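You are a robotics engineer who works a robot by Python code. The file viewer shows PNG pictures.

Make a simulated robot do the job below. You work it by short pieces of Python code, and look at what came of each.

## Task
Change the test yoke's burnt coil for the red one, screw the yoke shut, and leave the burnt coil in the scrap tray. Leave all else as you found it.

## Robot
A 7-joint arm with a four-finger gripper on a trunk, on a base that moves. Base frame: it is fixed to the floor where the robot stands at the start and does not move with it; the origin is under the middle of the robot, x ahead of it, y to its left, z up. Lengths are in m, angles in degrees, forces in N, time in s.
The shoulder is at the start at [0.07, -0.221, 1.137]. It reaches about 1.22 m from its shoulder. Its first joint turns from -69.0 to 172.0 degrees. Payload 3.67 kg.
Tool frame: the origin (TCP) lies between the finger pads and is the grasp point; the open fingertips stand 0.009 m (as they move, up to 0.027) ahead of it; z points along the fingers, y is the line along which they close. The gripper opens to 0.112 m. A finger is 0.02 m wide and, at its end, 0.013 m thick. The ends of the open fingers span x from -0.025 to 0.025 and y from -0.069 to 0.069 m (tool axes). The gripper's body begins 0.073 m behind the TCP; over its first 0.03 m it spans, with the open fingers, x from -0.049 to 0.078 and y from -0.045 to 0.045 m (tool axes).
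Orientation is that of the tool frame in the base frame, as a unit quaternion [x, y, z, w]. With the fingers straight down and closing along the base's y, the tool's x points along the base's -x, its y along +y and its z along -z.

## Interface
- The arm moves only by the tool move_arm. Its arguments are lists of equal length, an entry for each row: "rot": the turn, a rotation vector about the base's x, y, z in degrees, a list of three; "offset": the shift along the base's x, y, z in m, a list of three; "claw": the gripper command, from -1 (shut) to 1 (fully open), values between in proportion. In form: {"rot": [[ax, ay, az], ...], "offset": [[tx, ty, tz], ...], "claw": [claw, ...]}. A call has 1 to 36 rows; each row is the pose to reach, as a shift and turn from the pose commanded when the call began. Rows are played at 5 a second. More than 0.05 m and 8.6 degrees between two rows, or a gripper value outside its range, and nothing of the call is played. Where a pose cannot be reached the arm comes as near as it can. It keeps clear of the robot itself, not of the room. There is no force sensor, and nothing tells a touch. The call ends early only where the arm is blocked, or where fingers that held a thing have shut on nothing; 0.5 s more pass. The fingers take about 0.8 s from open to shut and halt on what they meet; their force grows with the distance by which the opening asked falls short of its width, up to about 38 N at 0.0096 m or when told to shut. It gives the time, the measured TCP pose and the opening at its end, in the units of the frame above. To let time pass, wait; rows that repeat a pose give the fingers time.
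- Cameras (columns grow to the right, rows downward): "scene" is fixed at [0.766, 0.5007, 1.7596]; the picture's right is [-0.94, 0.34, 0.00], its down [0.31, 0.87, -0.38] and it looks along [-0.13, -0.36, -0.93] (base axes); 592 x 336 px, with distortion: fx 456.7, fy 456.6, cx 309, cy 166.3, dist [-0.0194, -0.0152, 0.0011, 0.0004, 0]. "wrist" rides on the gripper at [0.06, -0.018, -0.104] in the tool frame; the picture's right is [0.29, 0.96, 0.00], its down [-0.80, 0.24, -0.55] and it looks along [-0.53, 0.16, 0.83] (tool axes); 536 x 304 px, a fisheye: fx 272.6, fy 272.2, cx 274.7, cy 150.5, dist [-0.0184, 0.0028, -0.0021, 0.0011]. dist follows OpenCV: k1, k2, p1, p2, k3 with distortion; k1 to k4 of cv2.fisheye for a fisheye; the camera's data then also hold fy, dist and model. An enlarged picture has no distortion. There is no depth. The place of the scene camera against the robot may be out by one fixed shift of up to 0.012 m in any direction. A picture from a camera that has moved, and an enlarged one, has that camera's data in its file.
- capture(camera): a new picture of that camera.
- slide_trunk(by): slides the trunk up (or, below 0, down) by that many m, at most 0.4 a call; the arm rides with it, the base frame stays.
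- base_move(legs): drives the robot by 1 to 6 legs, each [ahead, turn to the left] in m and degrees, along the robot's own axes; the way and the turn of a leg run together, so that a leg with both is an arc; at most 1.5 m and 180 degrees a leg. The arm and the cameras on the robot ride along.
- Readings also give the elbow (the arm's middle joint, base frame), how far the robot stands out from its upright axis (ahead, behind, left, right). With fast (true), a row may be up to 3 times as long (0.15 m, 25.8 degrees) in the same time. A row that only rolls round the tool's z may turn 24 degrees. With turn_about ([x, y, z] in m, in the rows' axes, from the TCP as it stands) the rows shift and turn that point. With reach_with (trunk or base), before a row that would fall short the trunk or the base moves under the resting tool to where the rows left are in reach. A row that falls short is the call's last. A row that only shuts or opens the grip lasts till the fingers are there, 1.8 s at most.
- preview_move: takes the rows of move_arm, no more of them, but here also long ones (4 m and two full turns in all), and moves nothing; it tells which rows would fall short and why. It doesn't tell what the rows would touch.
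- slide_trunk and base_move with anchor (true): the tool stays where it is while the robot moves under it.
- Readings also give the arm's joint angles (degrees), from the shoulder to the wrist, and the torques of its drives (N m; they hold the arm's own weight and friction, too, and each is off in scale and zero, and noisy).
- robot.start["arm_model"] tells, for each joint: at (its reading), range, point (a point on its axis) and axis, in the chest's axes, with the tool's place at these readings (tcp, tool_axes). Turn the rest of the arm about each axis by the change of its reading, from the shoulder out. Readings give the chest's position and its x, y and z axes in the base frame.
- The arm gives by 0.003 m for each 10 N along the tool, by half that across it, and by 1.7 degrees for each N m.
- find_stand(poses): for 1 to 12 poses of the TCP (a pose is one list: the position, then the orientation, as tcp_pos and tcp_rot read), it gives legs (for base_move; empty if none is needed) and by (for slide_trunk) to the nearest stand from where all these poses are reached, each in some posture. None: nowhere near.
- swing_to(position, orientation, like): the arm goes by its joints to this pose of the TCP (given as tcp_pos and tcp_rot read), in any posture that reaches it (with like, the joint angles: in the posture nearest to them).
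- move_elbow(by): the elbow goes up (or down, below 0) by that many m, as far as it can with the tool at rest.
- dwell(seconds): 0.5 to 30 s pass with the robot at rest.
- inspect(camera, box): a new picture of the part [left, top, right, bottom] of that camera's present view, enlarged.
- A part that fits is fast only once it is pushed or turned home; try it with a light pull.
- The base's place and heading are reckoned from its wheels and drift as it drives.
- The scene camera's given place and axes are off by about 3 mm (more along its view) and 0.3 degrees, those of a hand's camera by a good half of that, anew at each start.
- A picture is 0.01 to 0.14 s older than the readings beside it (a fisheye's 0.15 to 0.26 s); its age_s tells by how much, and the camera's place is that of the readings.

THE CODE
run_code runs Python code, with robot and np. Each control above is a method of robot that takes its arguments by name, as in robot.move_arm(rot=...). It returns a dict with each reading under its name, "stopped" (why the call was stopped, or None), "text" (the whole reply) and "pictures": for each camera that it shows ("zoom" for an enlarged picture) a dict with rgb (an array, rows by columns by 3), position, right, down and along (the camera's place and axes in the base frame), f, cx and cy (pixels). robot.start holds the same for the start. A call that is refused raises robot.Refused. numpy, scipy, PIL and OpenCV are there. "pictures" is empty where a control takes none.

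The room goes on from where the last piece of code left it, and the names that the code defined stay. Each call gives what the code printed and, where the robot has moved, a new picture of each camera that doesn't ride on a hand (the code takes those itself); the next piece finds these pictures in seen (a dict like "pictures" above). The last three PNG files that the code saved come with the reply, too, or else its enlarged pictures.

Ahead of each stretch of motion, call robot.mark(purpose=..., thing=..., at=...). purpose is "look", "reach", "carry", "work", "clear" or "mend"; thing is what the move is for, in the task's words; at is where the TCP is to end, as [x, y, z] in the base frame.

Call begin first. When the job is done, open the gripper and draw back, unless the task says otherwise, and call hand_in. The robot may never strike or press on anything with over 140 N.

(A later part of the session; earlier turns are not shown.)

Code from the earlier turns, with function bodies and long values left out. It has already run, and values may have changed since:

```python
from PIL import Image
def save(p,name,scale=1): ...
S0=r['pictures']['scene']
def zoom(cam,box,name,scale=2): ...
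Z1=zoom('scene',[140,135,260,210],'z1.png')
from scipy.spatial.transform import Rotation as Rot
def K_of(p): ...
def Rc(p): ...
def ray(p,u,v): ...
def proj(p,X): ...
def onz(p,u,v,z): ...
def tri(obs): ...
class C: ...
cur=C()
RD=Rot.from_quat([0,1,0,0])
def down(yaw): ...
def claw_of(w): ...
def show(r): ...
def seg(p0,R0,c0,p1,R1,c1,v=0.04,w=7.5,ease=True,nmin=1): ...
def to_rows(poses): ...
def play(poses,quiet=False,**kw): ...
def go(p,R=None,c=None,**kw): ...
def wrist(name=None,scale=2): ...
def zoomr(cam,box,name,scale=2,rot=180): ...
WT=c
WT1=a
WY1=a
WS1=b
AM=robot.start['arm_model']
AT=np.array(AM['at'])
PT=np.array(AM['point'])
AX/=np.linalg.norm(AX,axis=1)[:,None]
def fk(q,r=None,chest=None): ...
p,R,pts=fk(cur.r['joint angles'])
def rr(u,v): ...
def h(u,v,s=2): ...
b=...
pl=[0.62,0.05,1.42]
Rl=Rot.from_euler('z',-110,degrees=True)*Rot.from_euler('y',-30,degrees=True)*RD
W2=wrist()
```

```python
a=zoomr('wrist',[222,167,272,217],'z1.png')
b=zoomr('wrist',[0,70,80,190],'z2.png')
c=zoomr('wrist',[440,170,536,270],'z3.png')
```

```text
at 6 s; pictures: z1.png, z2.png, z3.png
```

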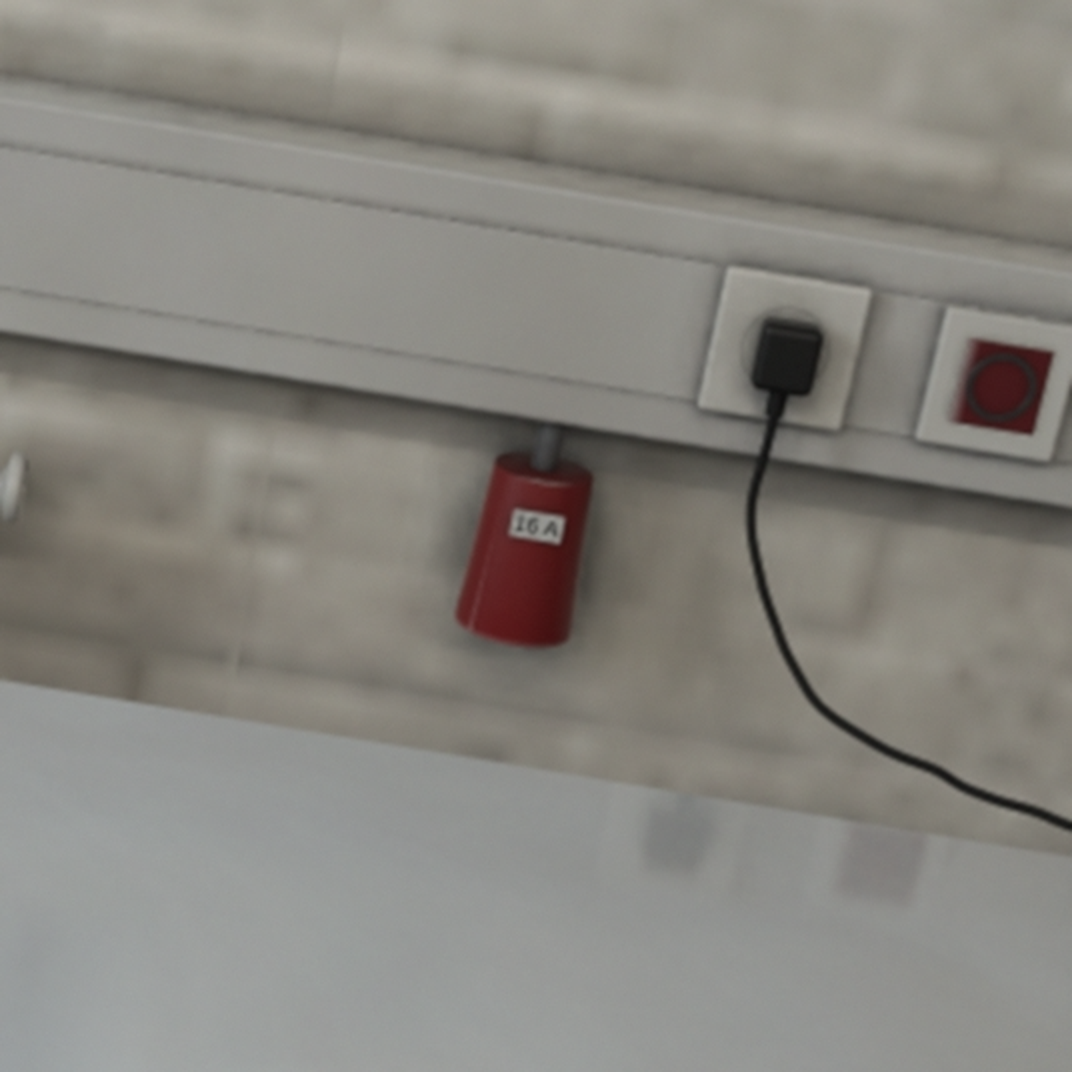

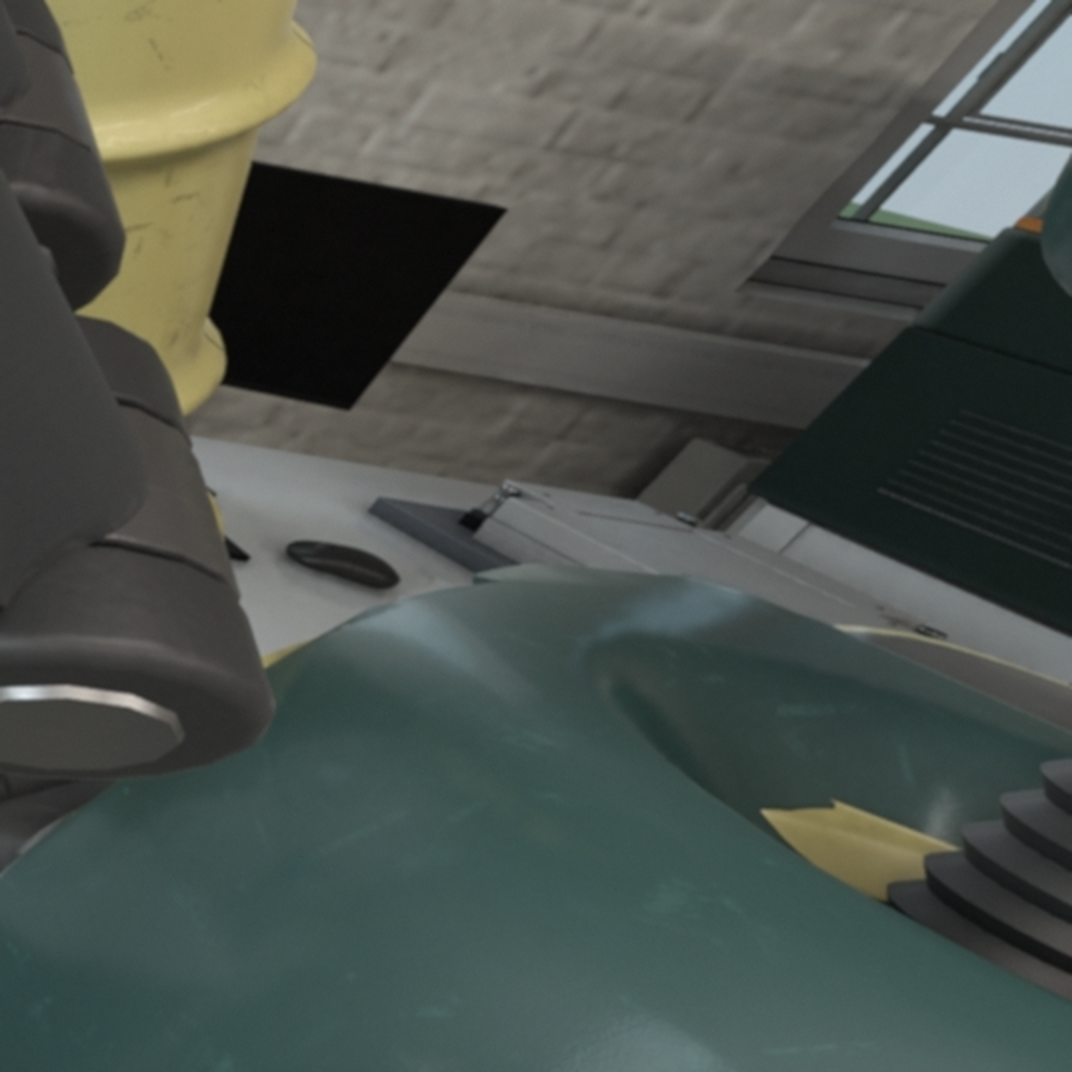

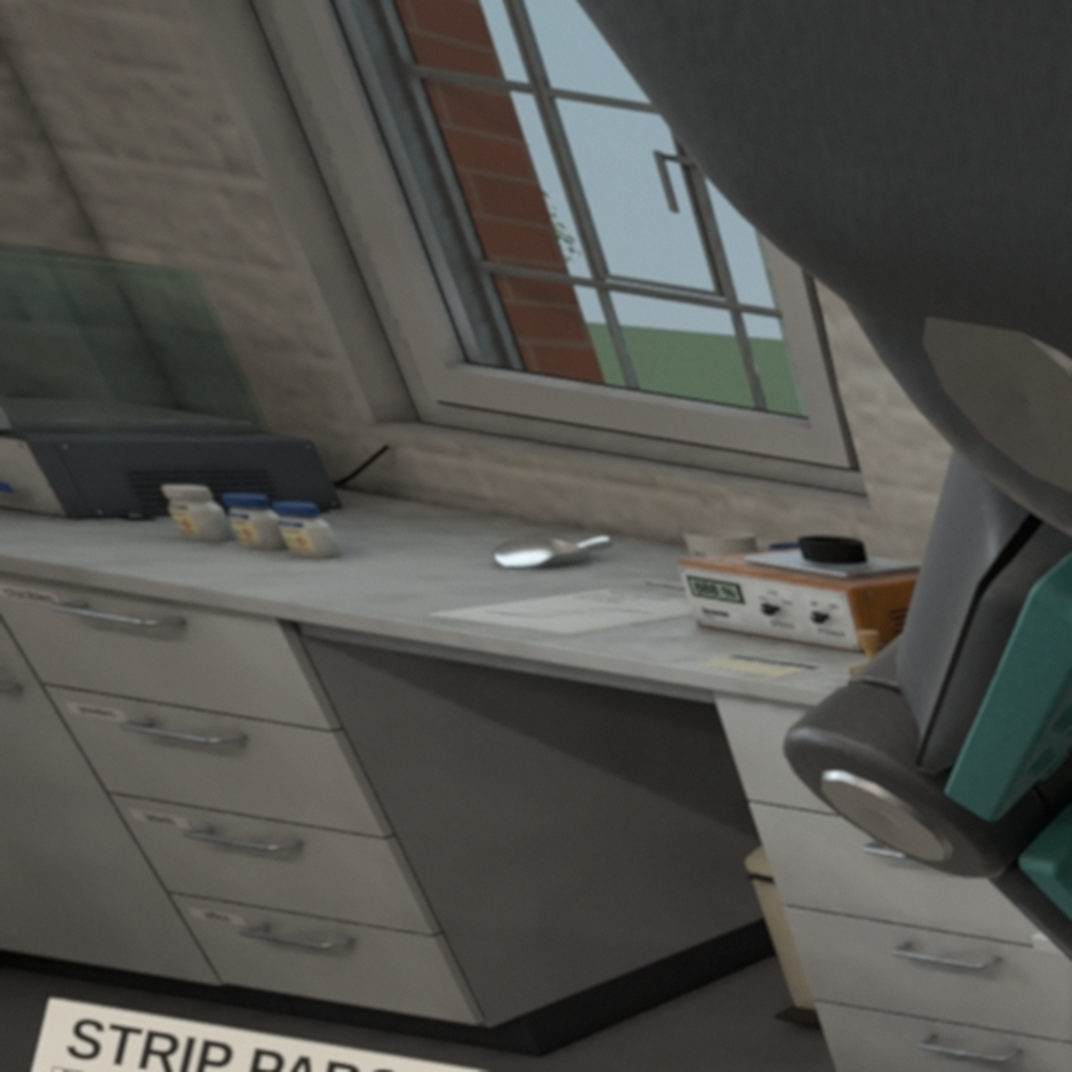

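```python
a=zoomr('wrist',[400,0,536,150],'z1.png')
b=zoomr('wrist',[200,0,480,60],'z2.png')
c=zoomr('wrist',[500,60,536,260],'z3.png')
W2a,W2b=a,b
```

```text
at 6 s; pictures: z1.png, z2.png, z3.png
```

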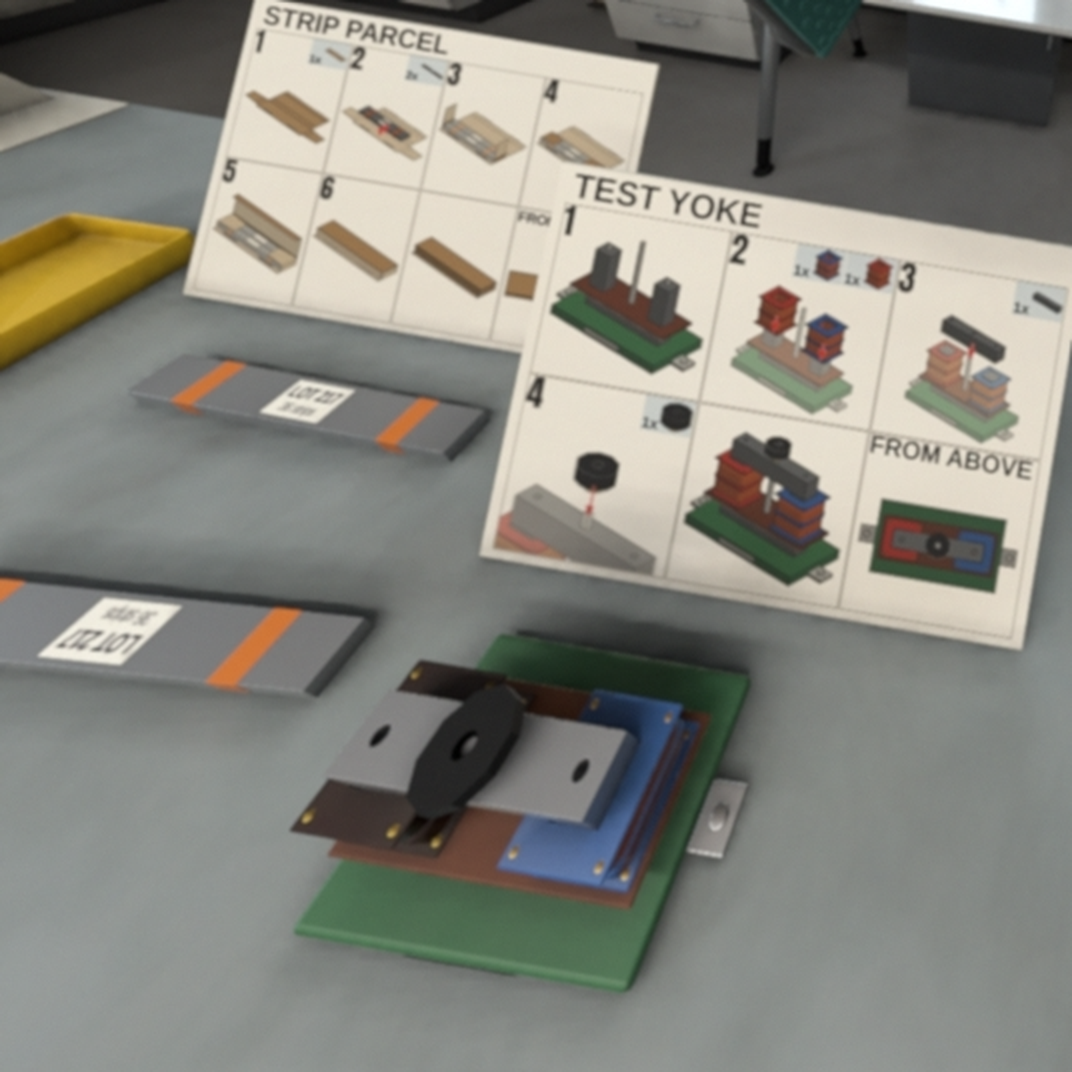

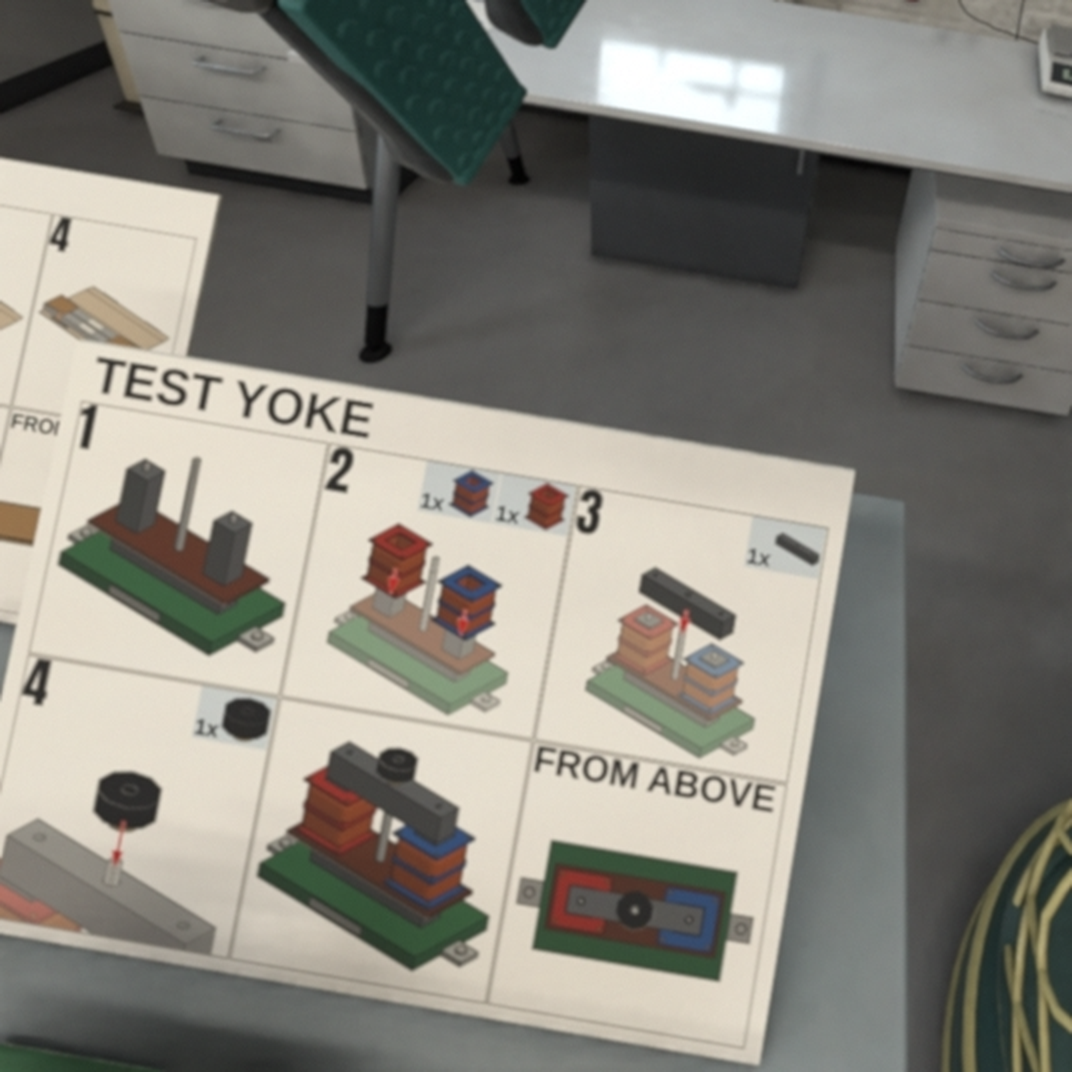

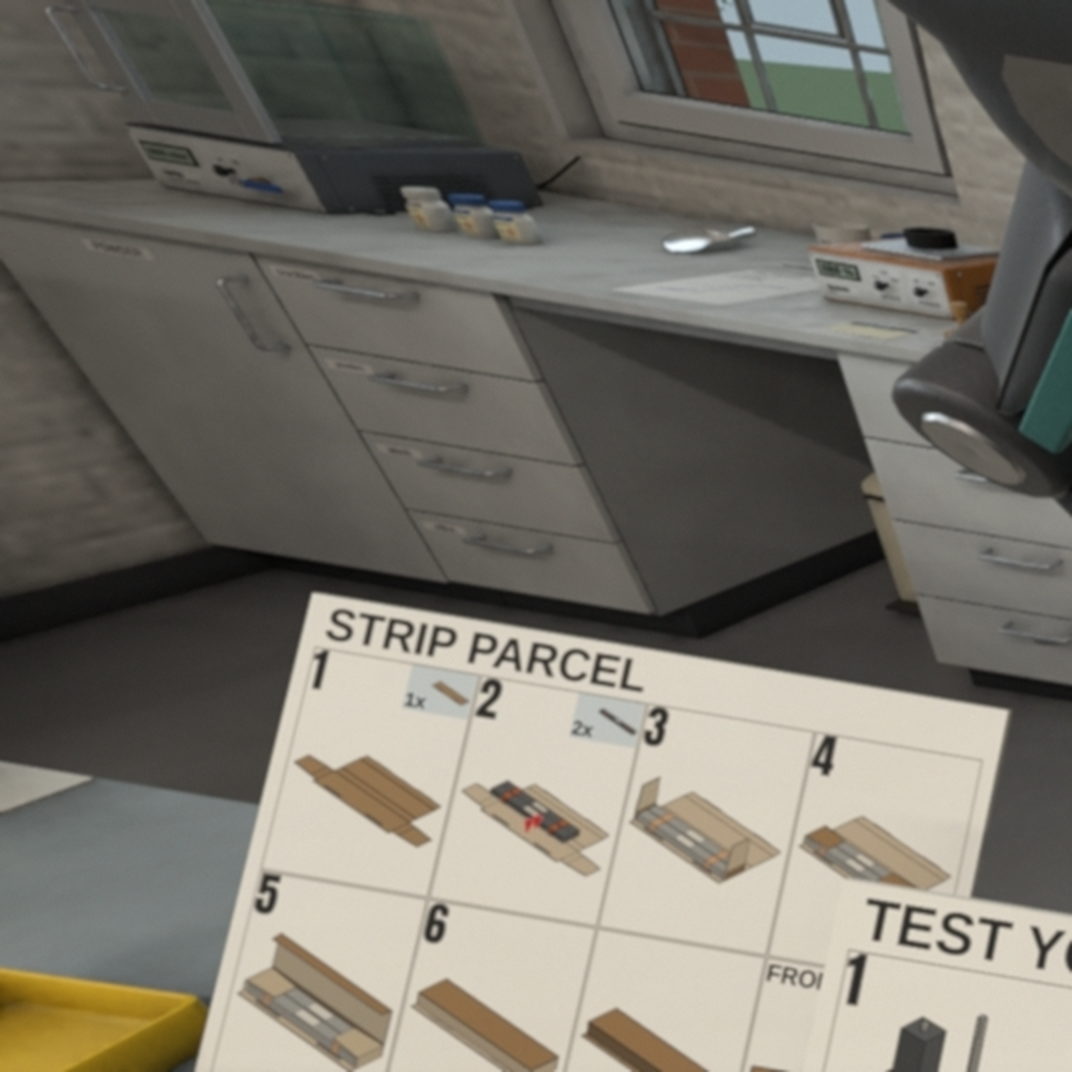

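```python
pl=[0.72,0.22,1.36]; Rl=Rot.from_euler('z',-230,degrees=True)*Rot.from_euler('y',-35,degrees=True)*RD
ps=seg(cur.p,cur.R,1,pl,Rl,1)
t=robot.preview_move(**to_rows(ps))['text']; print(t)
if t.startswith('every'):
    robot.mark(purpose='look',thing='red coil',at=pl)
    play(ps)
    W3=wrist(); Image.fromarray(W3['rgb']).resize((1340,760),Image.LANCZOS).rotate(180).save('w2.png')
```

```text
would fall short: row 4, 5, 6, 7, 8, 9, 10, 11, 12, 13, 14, 15, 16, 17, 18, 19 (row 4: joint 5, 6 at its end (1 is at the shoulder); short by 0.013 m and 7.0 degrees; another posture of the arm reaches the last pose; with reach_with the robot looks for a place from which the rows are in reach)
at 6 s; pictures: scene
```

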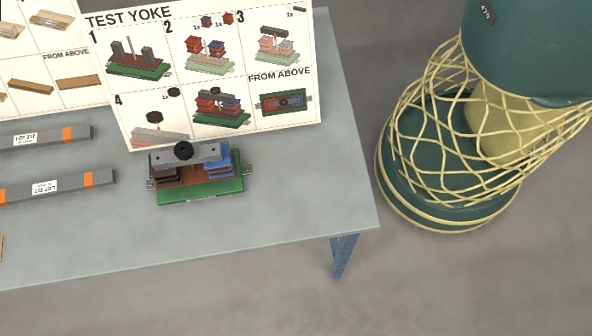

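```python
def tiltvec(az,t): return np.radians(t)*np.array([np.sin(np.radians(az)),-np.cos(np.radians(az)),0])
def RY(yaw,tv=(0,0,0)): return Rot.from_rotvec(tv)*down(yaw)
def resample(f,v=0.04,w=7.5,N=400,ease=True):
    ts=np.linspace(0,1,N); P=[f(t) for t in ts]
    d=np.array([max(np.linalg.norm(P[i+1][0]-P[i][0])/v,np.degrees((P[i+1][1]*P[i][1].inv()).magnitude())/w,1e-9) for i in range(N-1)])
    s=np.r_[0,np.cumsum(d)]; k=s[-1]
    if ease and k>1.5:
        n=int(np.ceil(k))+2; wts=np.ones(n); wts[0]=wts[-1]=0.33; wts[1]=wts[-2]=0.75
    else: wts=np.ones(max(1,int(np.ceil(k))))
    return [f(np.interp(x*k,s,ts)) for x in np.cumsum(wts)/wts.sum()]
def lerp(a,b,t): return np.array(a,float)*(1-t)+np.array(b,float)*t
p0=cur.p.copy()
for pl,yaw,tl in (([0.72,0.22,1.36],-235,35),([0.78,0.22,1.32],-240,35),([0.8,0.2,1.28],-240,38)):
    ps=resample(lambda t:(lerp(p0,pl,t),RY(lerp(-110,yaw,t),lerp(tiltvec(-110,30),tiltvec(yaw,tl),t)),1.0))
    print(len(ps),robot.preview_move(**to_rows(ps))['text'])
```

```text
20 every row is in reach
21 every row is in reach
21 every row is in reach
at 6 s; pictures: scene
```

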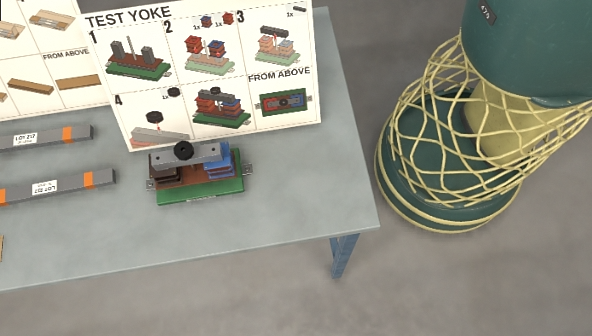

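```python
pl,yaw,tl=[0.78,0.22,1.32],-238,35
ps=resample(lambda t:(lerp(p0,pl,t),RY(lerp(-110,yaw,t),lerp(tiltvec(-110,30),tiltvec(yaw,tl),t)),1.0))
robot.mark(purpose='look',thing='red coil',at=pl)
play(ps)
W3=wrist(); Image.fromarray(W3['rgb']).resize((1340,760),Image.LANCZOS).rotate(180).save('w2.png')
```

```text
t 10.3 stopped None tcp [0.7815 0.2209 1.32  ] rv [  0.3  -35.21 122.21] open 0.1119
  q [116.8, 4.7, 86.4, 54.3, 145.7, 91.0, 114.0] tau [58.55, 6.61, 19.14, -4.89, 1.41, -0.61, -0.01] elbow [0.5354, -0.2274, 1.3699] base [-0.0018, 0.0012, 0.3] trunk [-0.585, 0.255]
at 10 s; pictures: scene, w2.png
```

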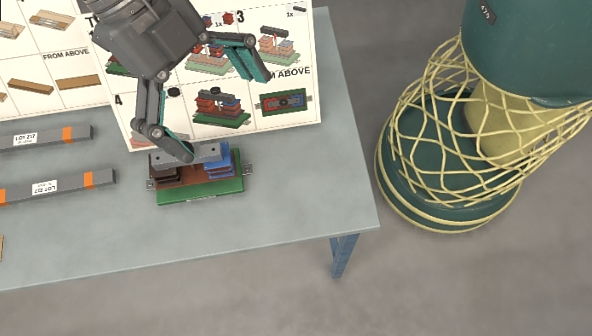

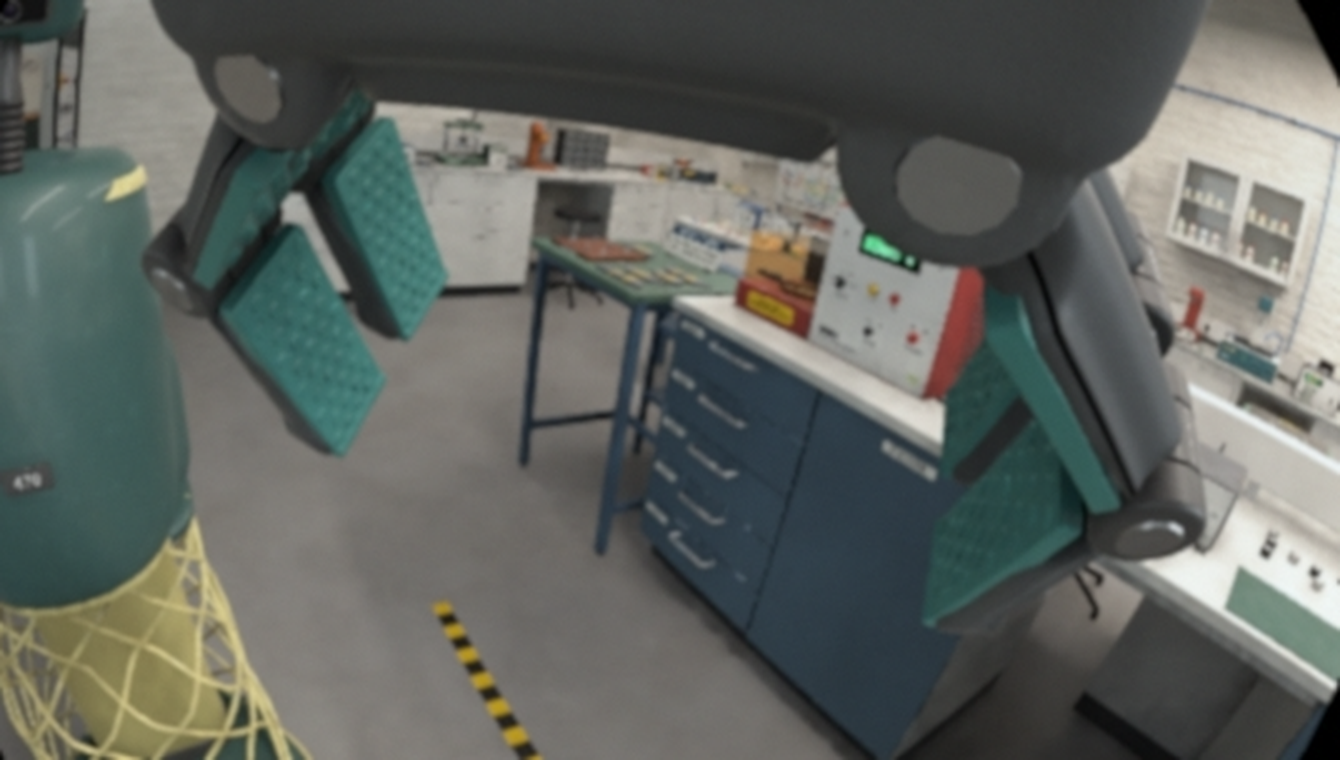

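```python
def bx(l,t,r,b,s=2.5): return [max(0,536-r/s),max(0,304-b/s),min(536,536-l/s),min(304,304-t/s)]
a=zoomr('wrist',bx(520,170,780,340),'z1.png')
b=zoomr('wrist',bx(400,90,760,230),'z2.png')
c=zoomr('wrist',bx(1150,260,1340,680),'z3.png')
```

```text
at 10 s; pictures: z1.png, z2.png, z3.png
```

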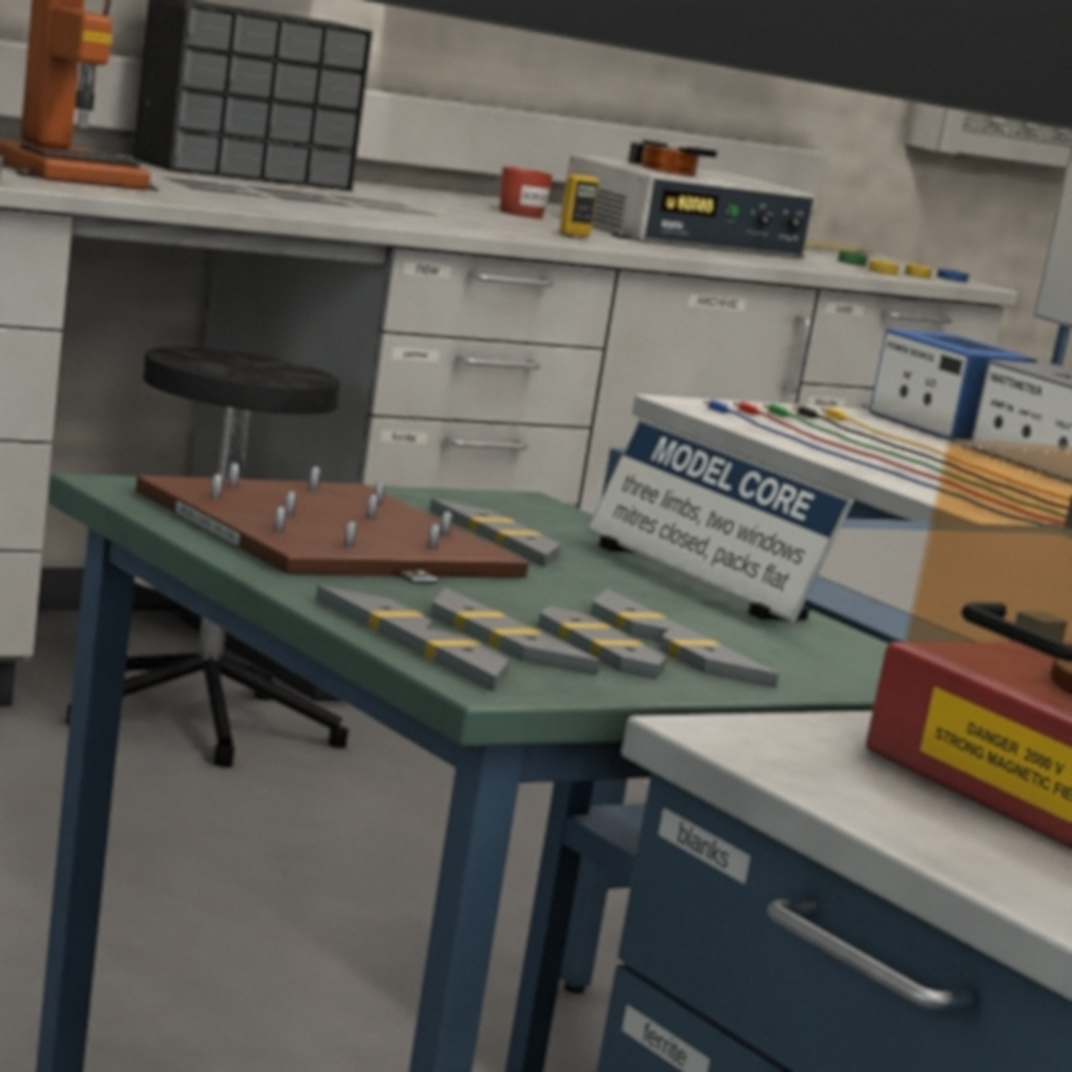

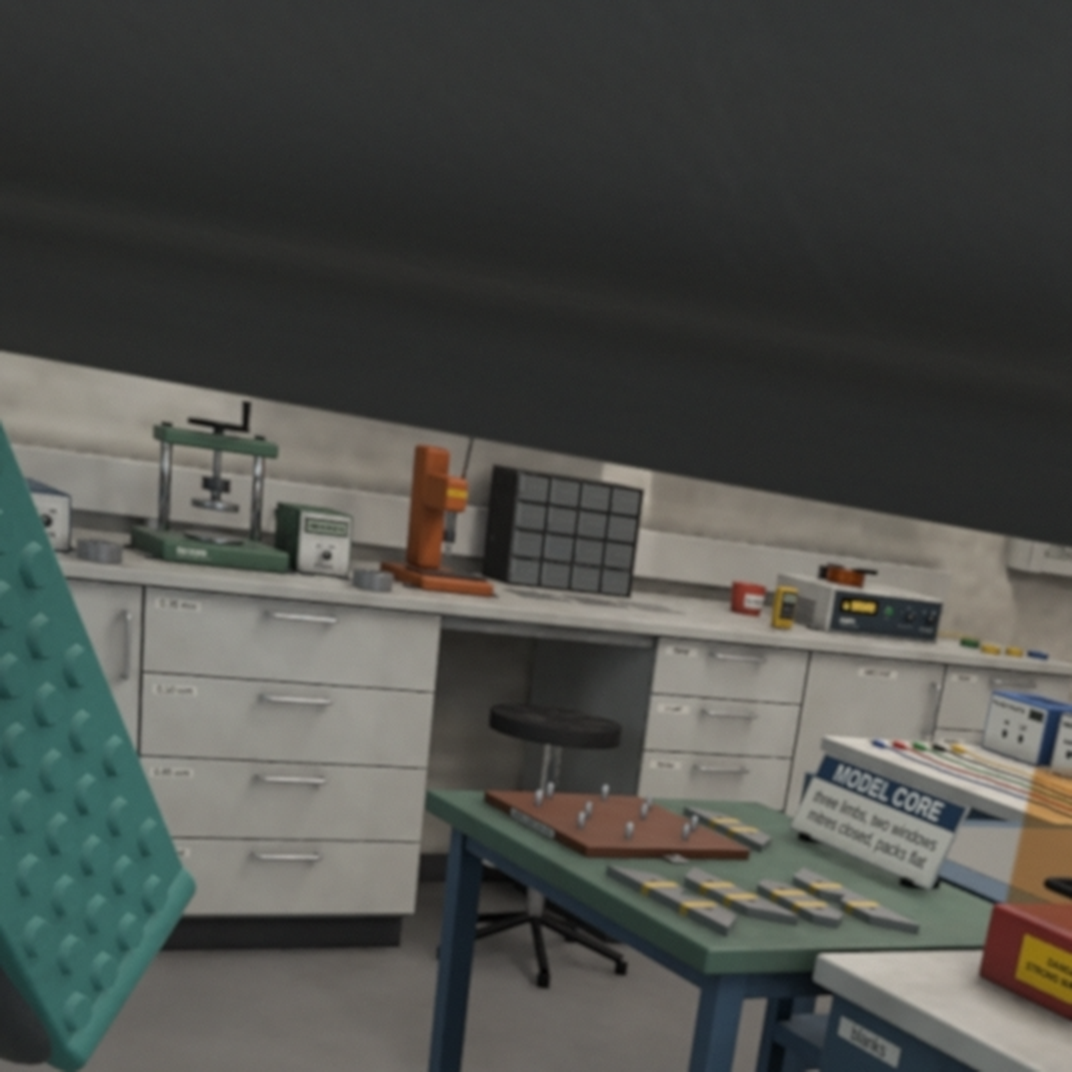

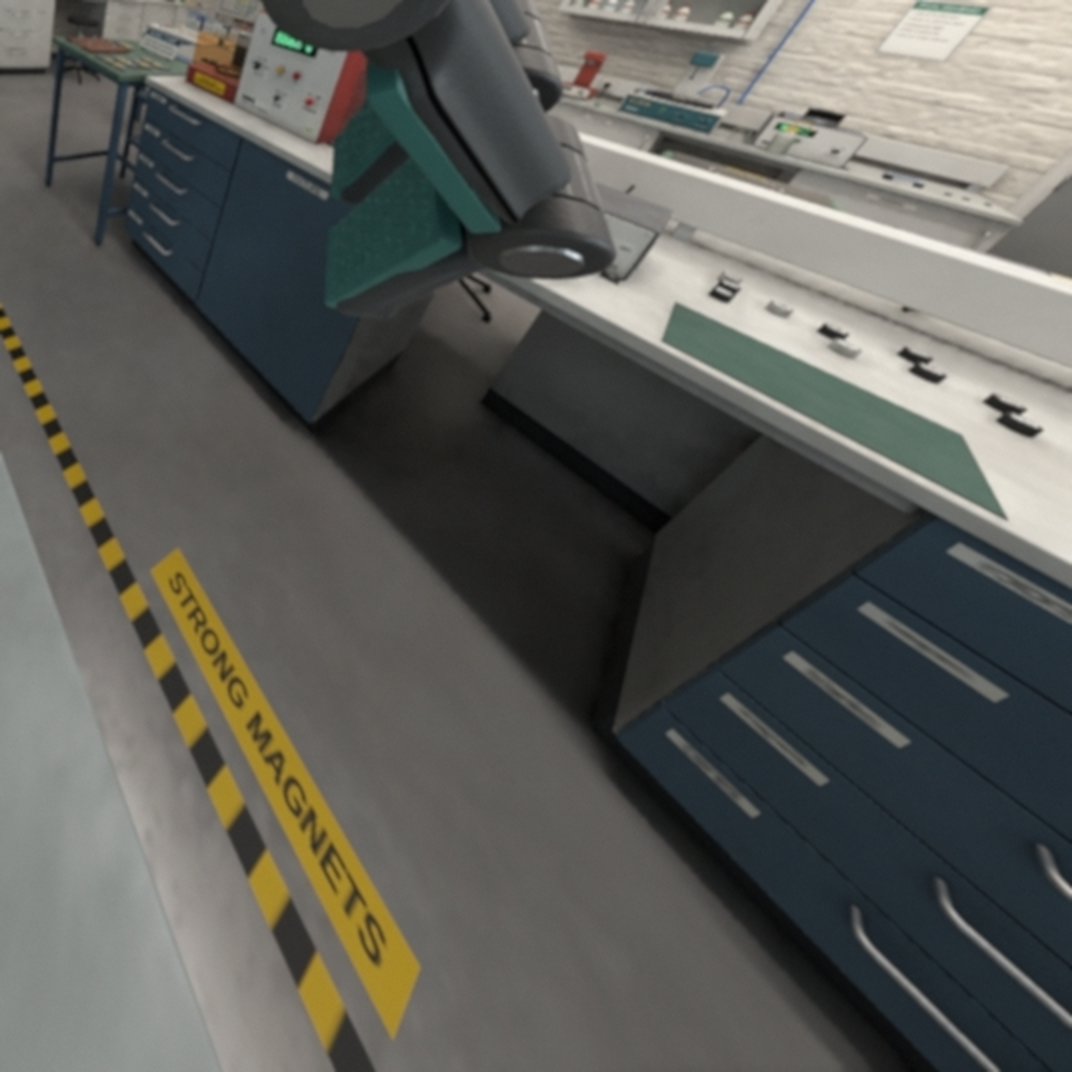

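```python
a=zoomr('wrist',bx(0,0,330,330),'z1.png')
b=zoomr('wrist',bx(620,130,850,300),'z2.png')
c=zoomr('wrist',bx(1150,240,1340,440),'z3.png')
```

```text
at 10 s; pictures: z1.png, z2.png, z3.png
```

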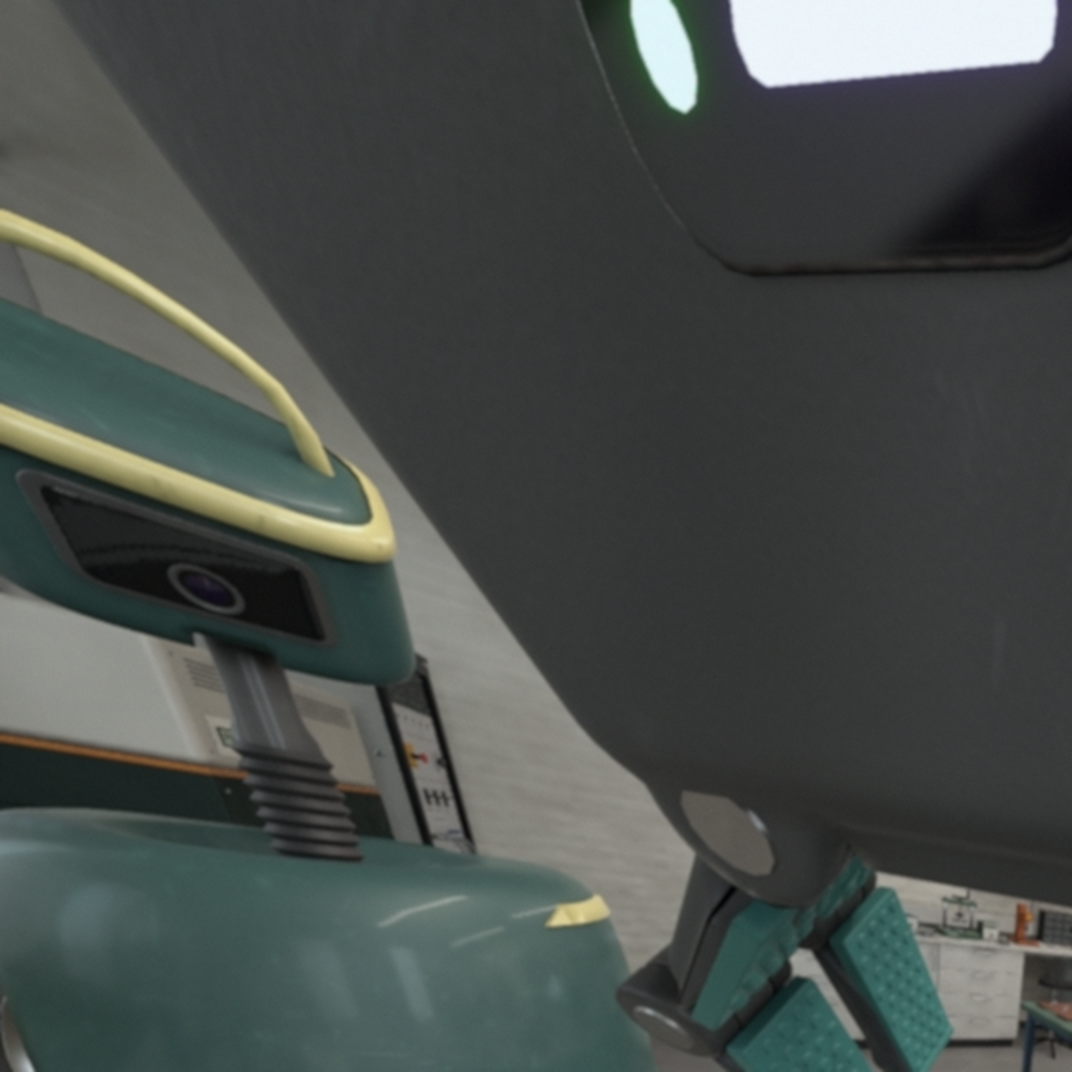

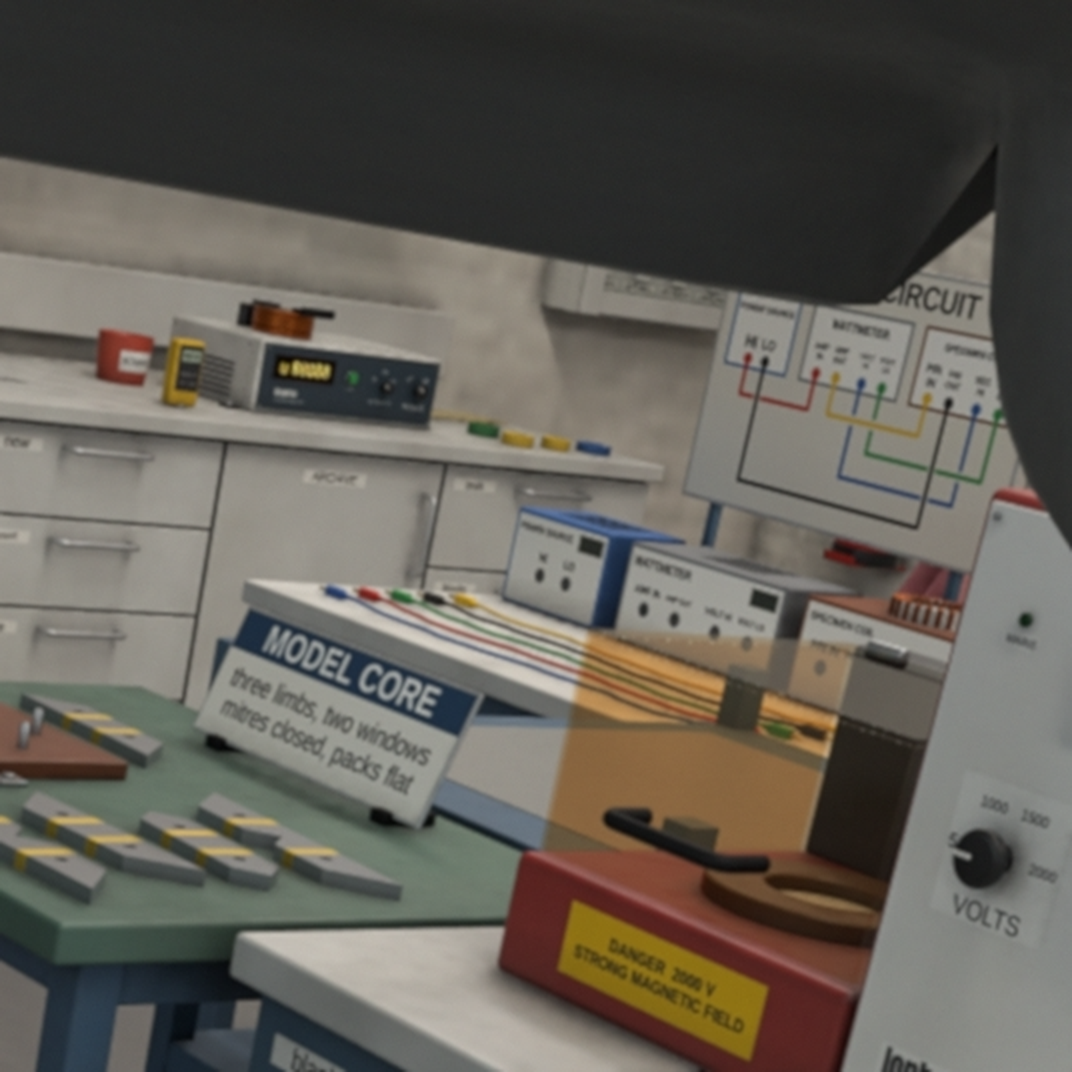

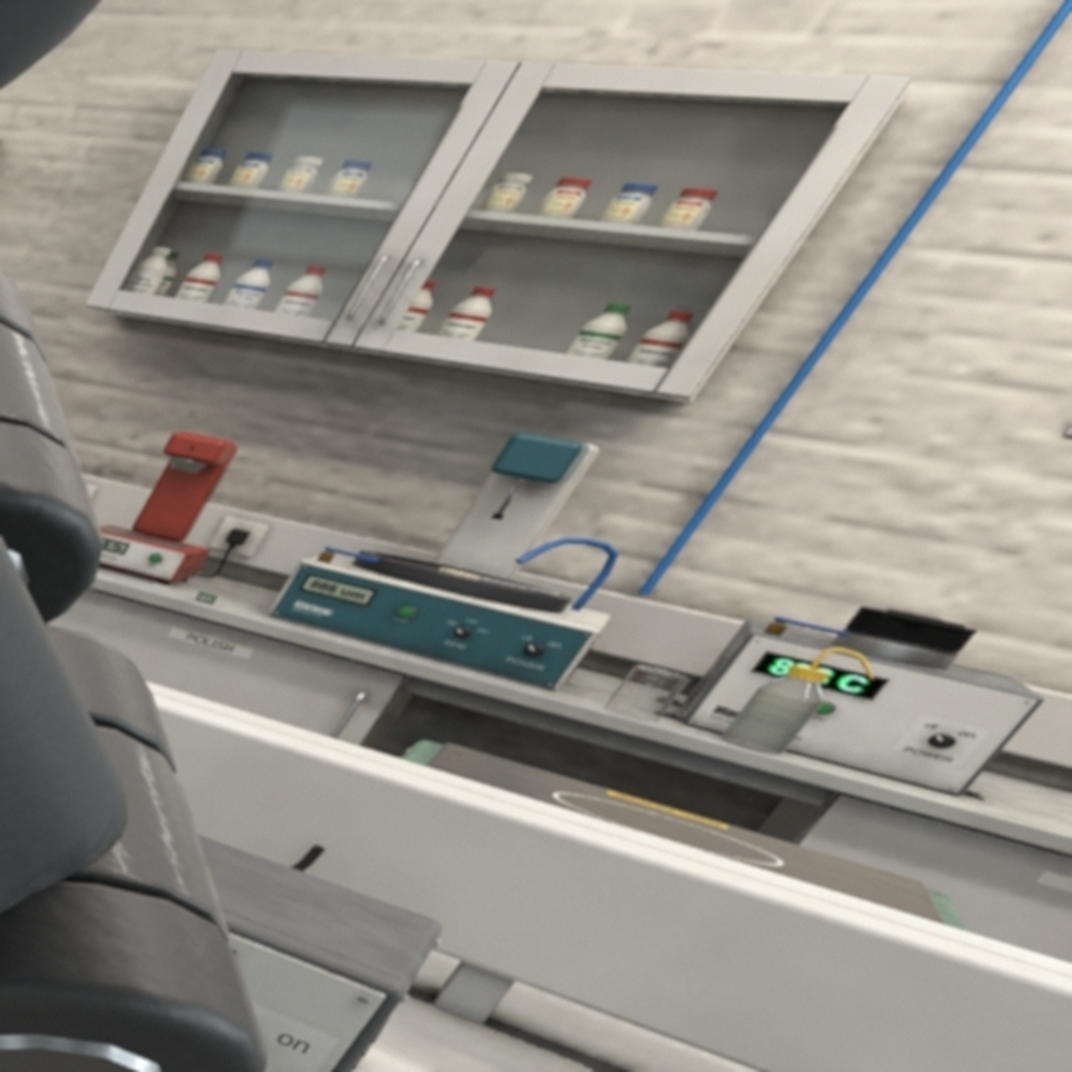

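```python
for n,o in dict(sheetBR=[(W2b,*rr(760,1062)),(WS1,*rr(497,1023)),(W2a,*rr(1022,647))],
  sheetBRs=[(W2b,*rr(760,1062)),(S0,802/2.5,306/2.5)],
  sheetBL=[(W2a,*rr(481,556)),(S0,325/2.5,379/2.5)],
  sheetTL=[(W2b,*rr(78,338)),(S0,195/2.5,38/2.5)],
  p3=[(W2b,*rr(579,486)),(WS1,*rr(750,262))],
  nut=[(W2a,*rr(465,746)),(WY1,*rr(591,467))],
  holeB=[(W2a,*rr(581,770)),(WY1,*rr(646,733))],
  holeR=[(W2a,*rr(380,736)),(WY1,*rr(498,384))],
  bFL=[(W2a,*rr(513,853)),(WY1,*rr(471,725))],
  bFR=[(W2a,*rr(598,868)),(WY1,*rr(531,912))],
  rFL=[(W2a,*rr(308,817)),(WY1,*rr(365,398))],
  parcelBL=[(W2a,*rr(184,293)),(WT,*rr(706,760))],
  traycorner=[(W2a,*rr(68,214)),(WT,*rr(688,425))]).items(): print(n,tri(o))
for n,(u,v,z) in dict(t1=(170,335,.89),t2=(262,507,.89),t3=(840,607,.89),t4=(688,425,.89),tb=(228,622,.855),footback=(897,337,.855),mrfront=(365,232,.855)).items(): print(n,onz(WT,*rr(u,v),z))
print(onz(WT1,*rr(84,229),.855))
```

```text
sheetBR (array([0.5805, 0.0503, 0.8659]), [0.0015, 0.0032, 0.0017])
sheetBRs (array([0.5731, 0.0408, 0.8103]), [0.0004, 0.0004])
sheetBL (array([ 1.0067, -0.0277,  0.833 ]), [0.0052, 0.0052])
sheetTL (array([ 0.9703, -0.1696,  1.1175]), [0.0086, 0.0086])
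p3 (array([ 0.6986, -0.1058,  1.1011]), [0.0018, 0.0018])
nut (array([0.8668, 0.0856, 1.0067]), [0.0022, 0.0022])
holeB (array([0.8166, 0.094 , 0.9853]), [0.0019, 0.0019])
holeR (array([0.9182, 0.0765, 0.9867]), [0.0022, 0.0022])
bFL (array([0.8413, 0.1119, 0.9582]), [0.0018, 0.0018])
bFR (array([0.7993, 0.1192, 0.9577]), [0.0017, 0.0017])
rFL (array([0.9429, 0.0944, 0.9593]), [0.0024, 0.0024])
parcelBL (array([ 1.4048, -0.2195,  0.8763]), [0.0044, 0.0044])
traycorner (array([ 1.5531, -0.2798,  0.9103]), [0.0058, 0.0058])
t1 [ 1.6399 -0.1547  0.89  ]
t2 [ 1.5103 -0.1337  0.89  ]
t3 [ 1.4894 -0.2943  0.89  ]
t4 [ 1.6196 -0.315   0.89  ]
tb [ 1.5109 -0.1339  0.855 ]
footback [ 1.8419 -0.523   0.855 ]
mrfront [ 1.8813 -0.3294  0.855 ]
[ 2.6143 -0.0495  0.855 ]
at 10 s; pictures: none, as the robot has not moved
```

```python
p0=cur.p.copy(); pl=[0.84,-0.28,1.27]
ps=resample(lambda t:(lerp(p0,pl,t),RY(-238,lerp(tiltvec(-238,35),(0,0,0),t)),1.0))
t=robot.preview_move(**to_rows(ps))['text']; print(t)
if t.startswith('every'):
    robot.mark(purpose='look',thing='red coil',at=pl)
    play(ps)
    W4=wrist(); Image.fromarray(W4['rgb']).resize((1340,760),Image.LANCZOS).rotate(180).save('w2.png')
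```

```text
every row is in reach
t 13.8 stopped None tcp [ 0.8385 -0.2791  1.2693] rv [  0.   0. 122.] open 0.1119
  q [125.9, 37.3, 70.3, 72.8, 116.0, 101.4, 91.2] tau [51.97, -12.75, 20.83, -5.08, 0.02, -0.03, 0.1] elbow [0.431, -0.5095, 1.3814] base [-0.0018, 0.0012, 0.3] trunk [-0.585, 0.255]
at 14 s; pictures: scene, w2.png
```

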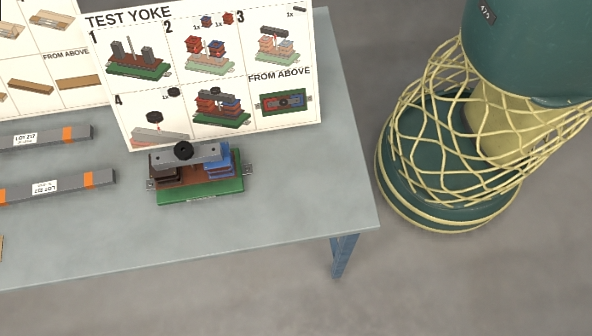

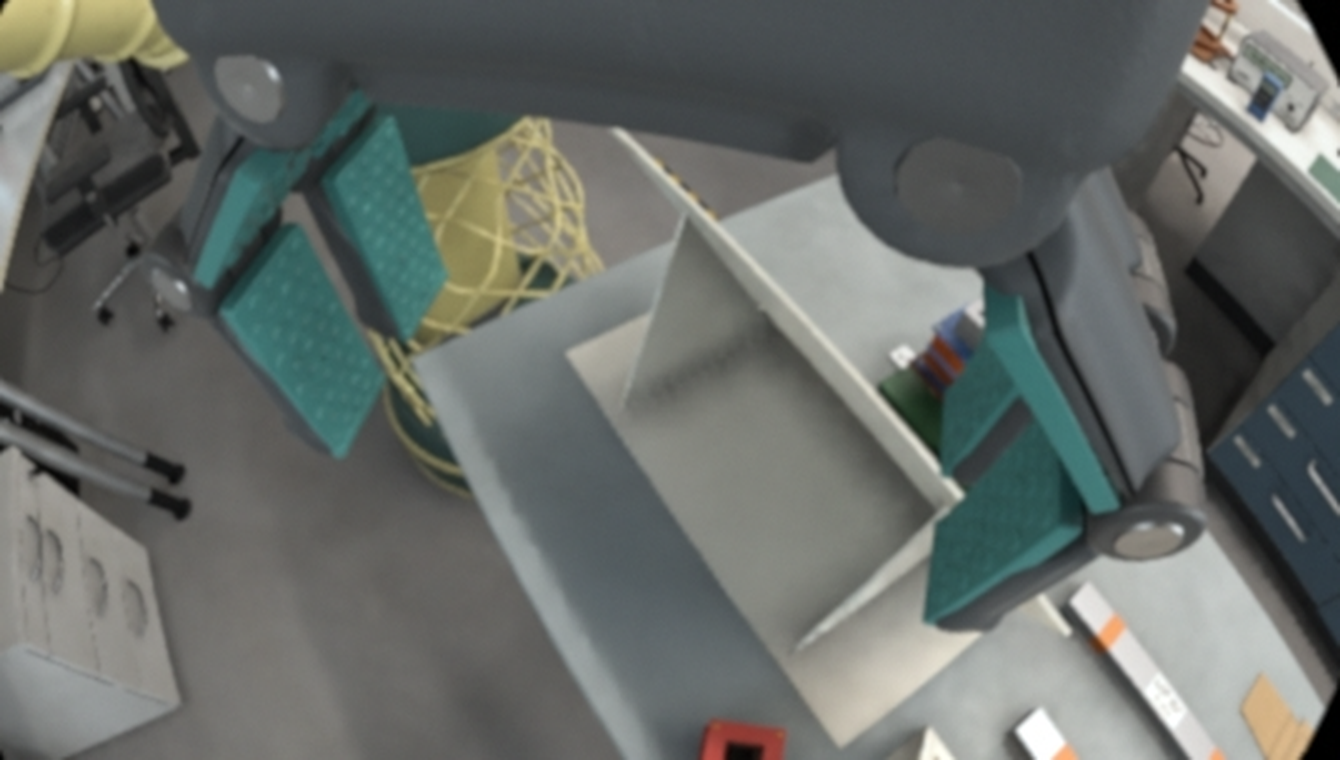

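```python
W4a=zoomr('wrist',[140,0,310,20],'z1.png')
W4b=zoomr('wrist',[205,0,272,8],'z2.png')
W4c=zoomr('wrist',bx(400,100,1100,760),'z3.png')
print(onz(W4,536-742/2.5,304-755/2.5,0.905))
```

```text
[ 0.9115 -0.2679  0.905 ]
at 14 s; pictures: z1.png, z2.png, z3.png
```

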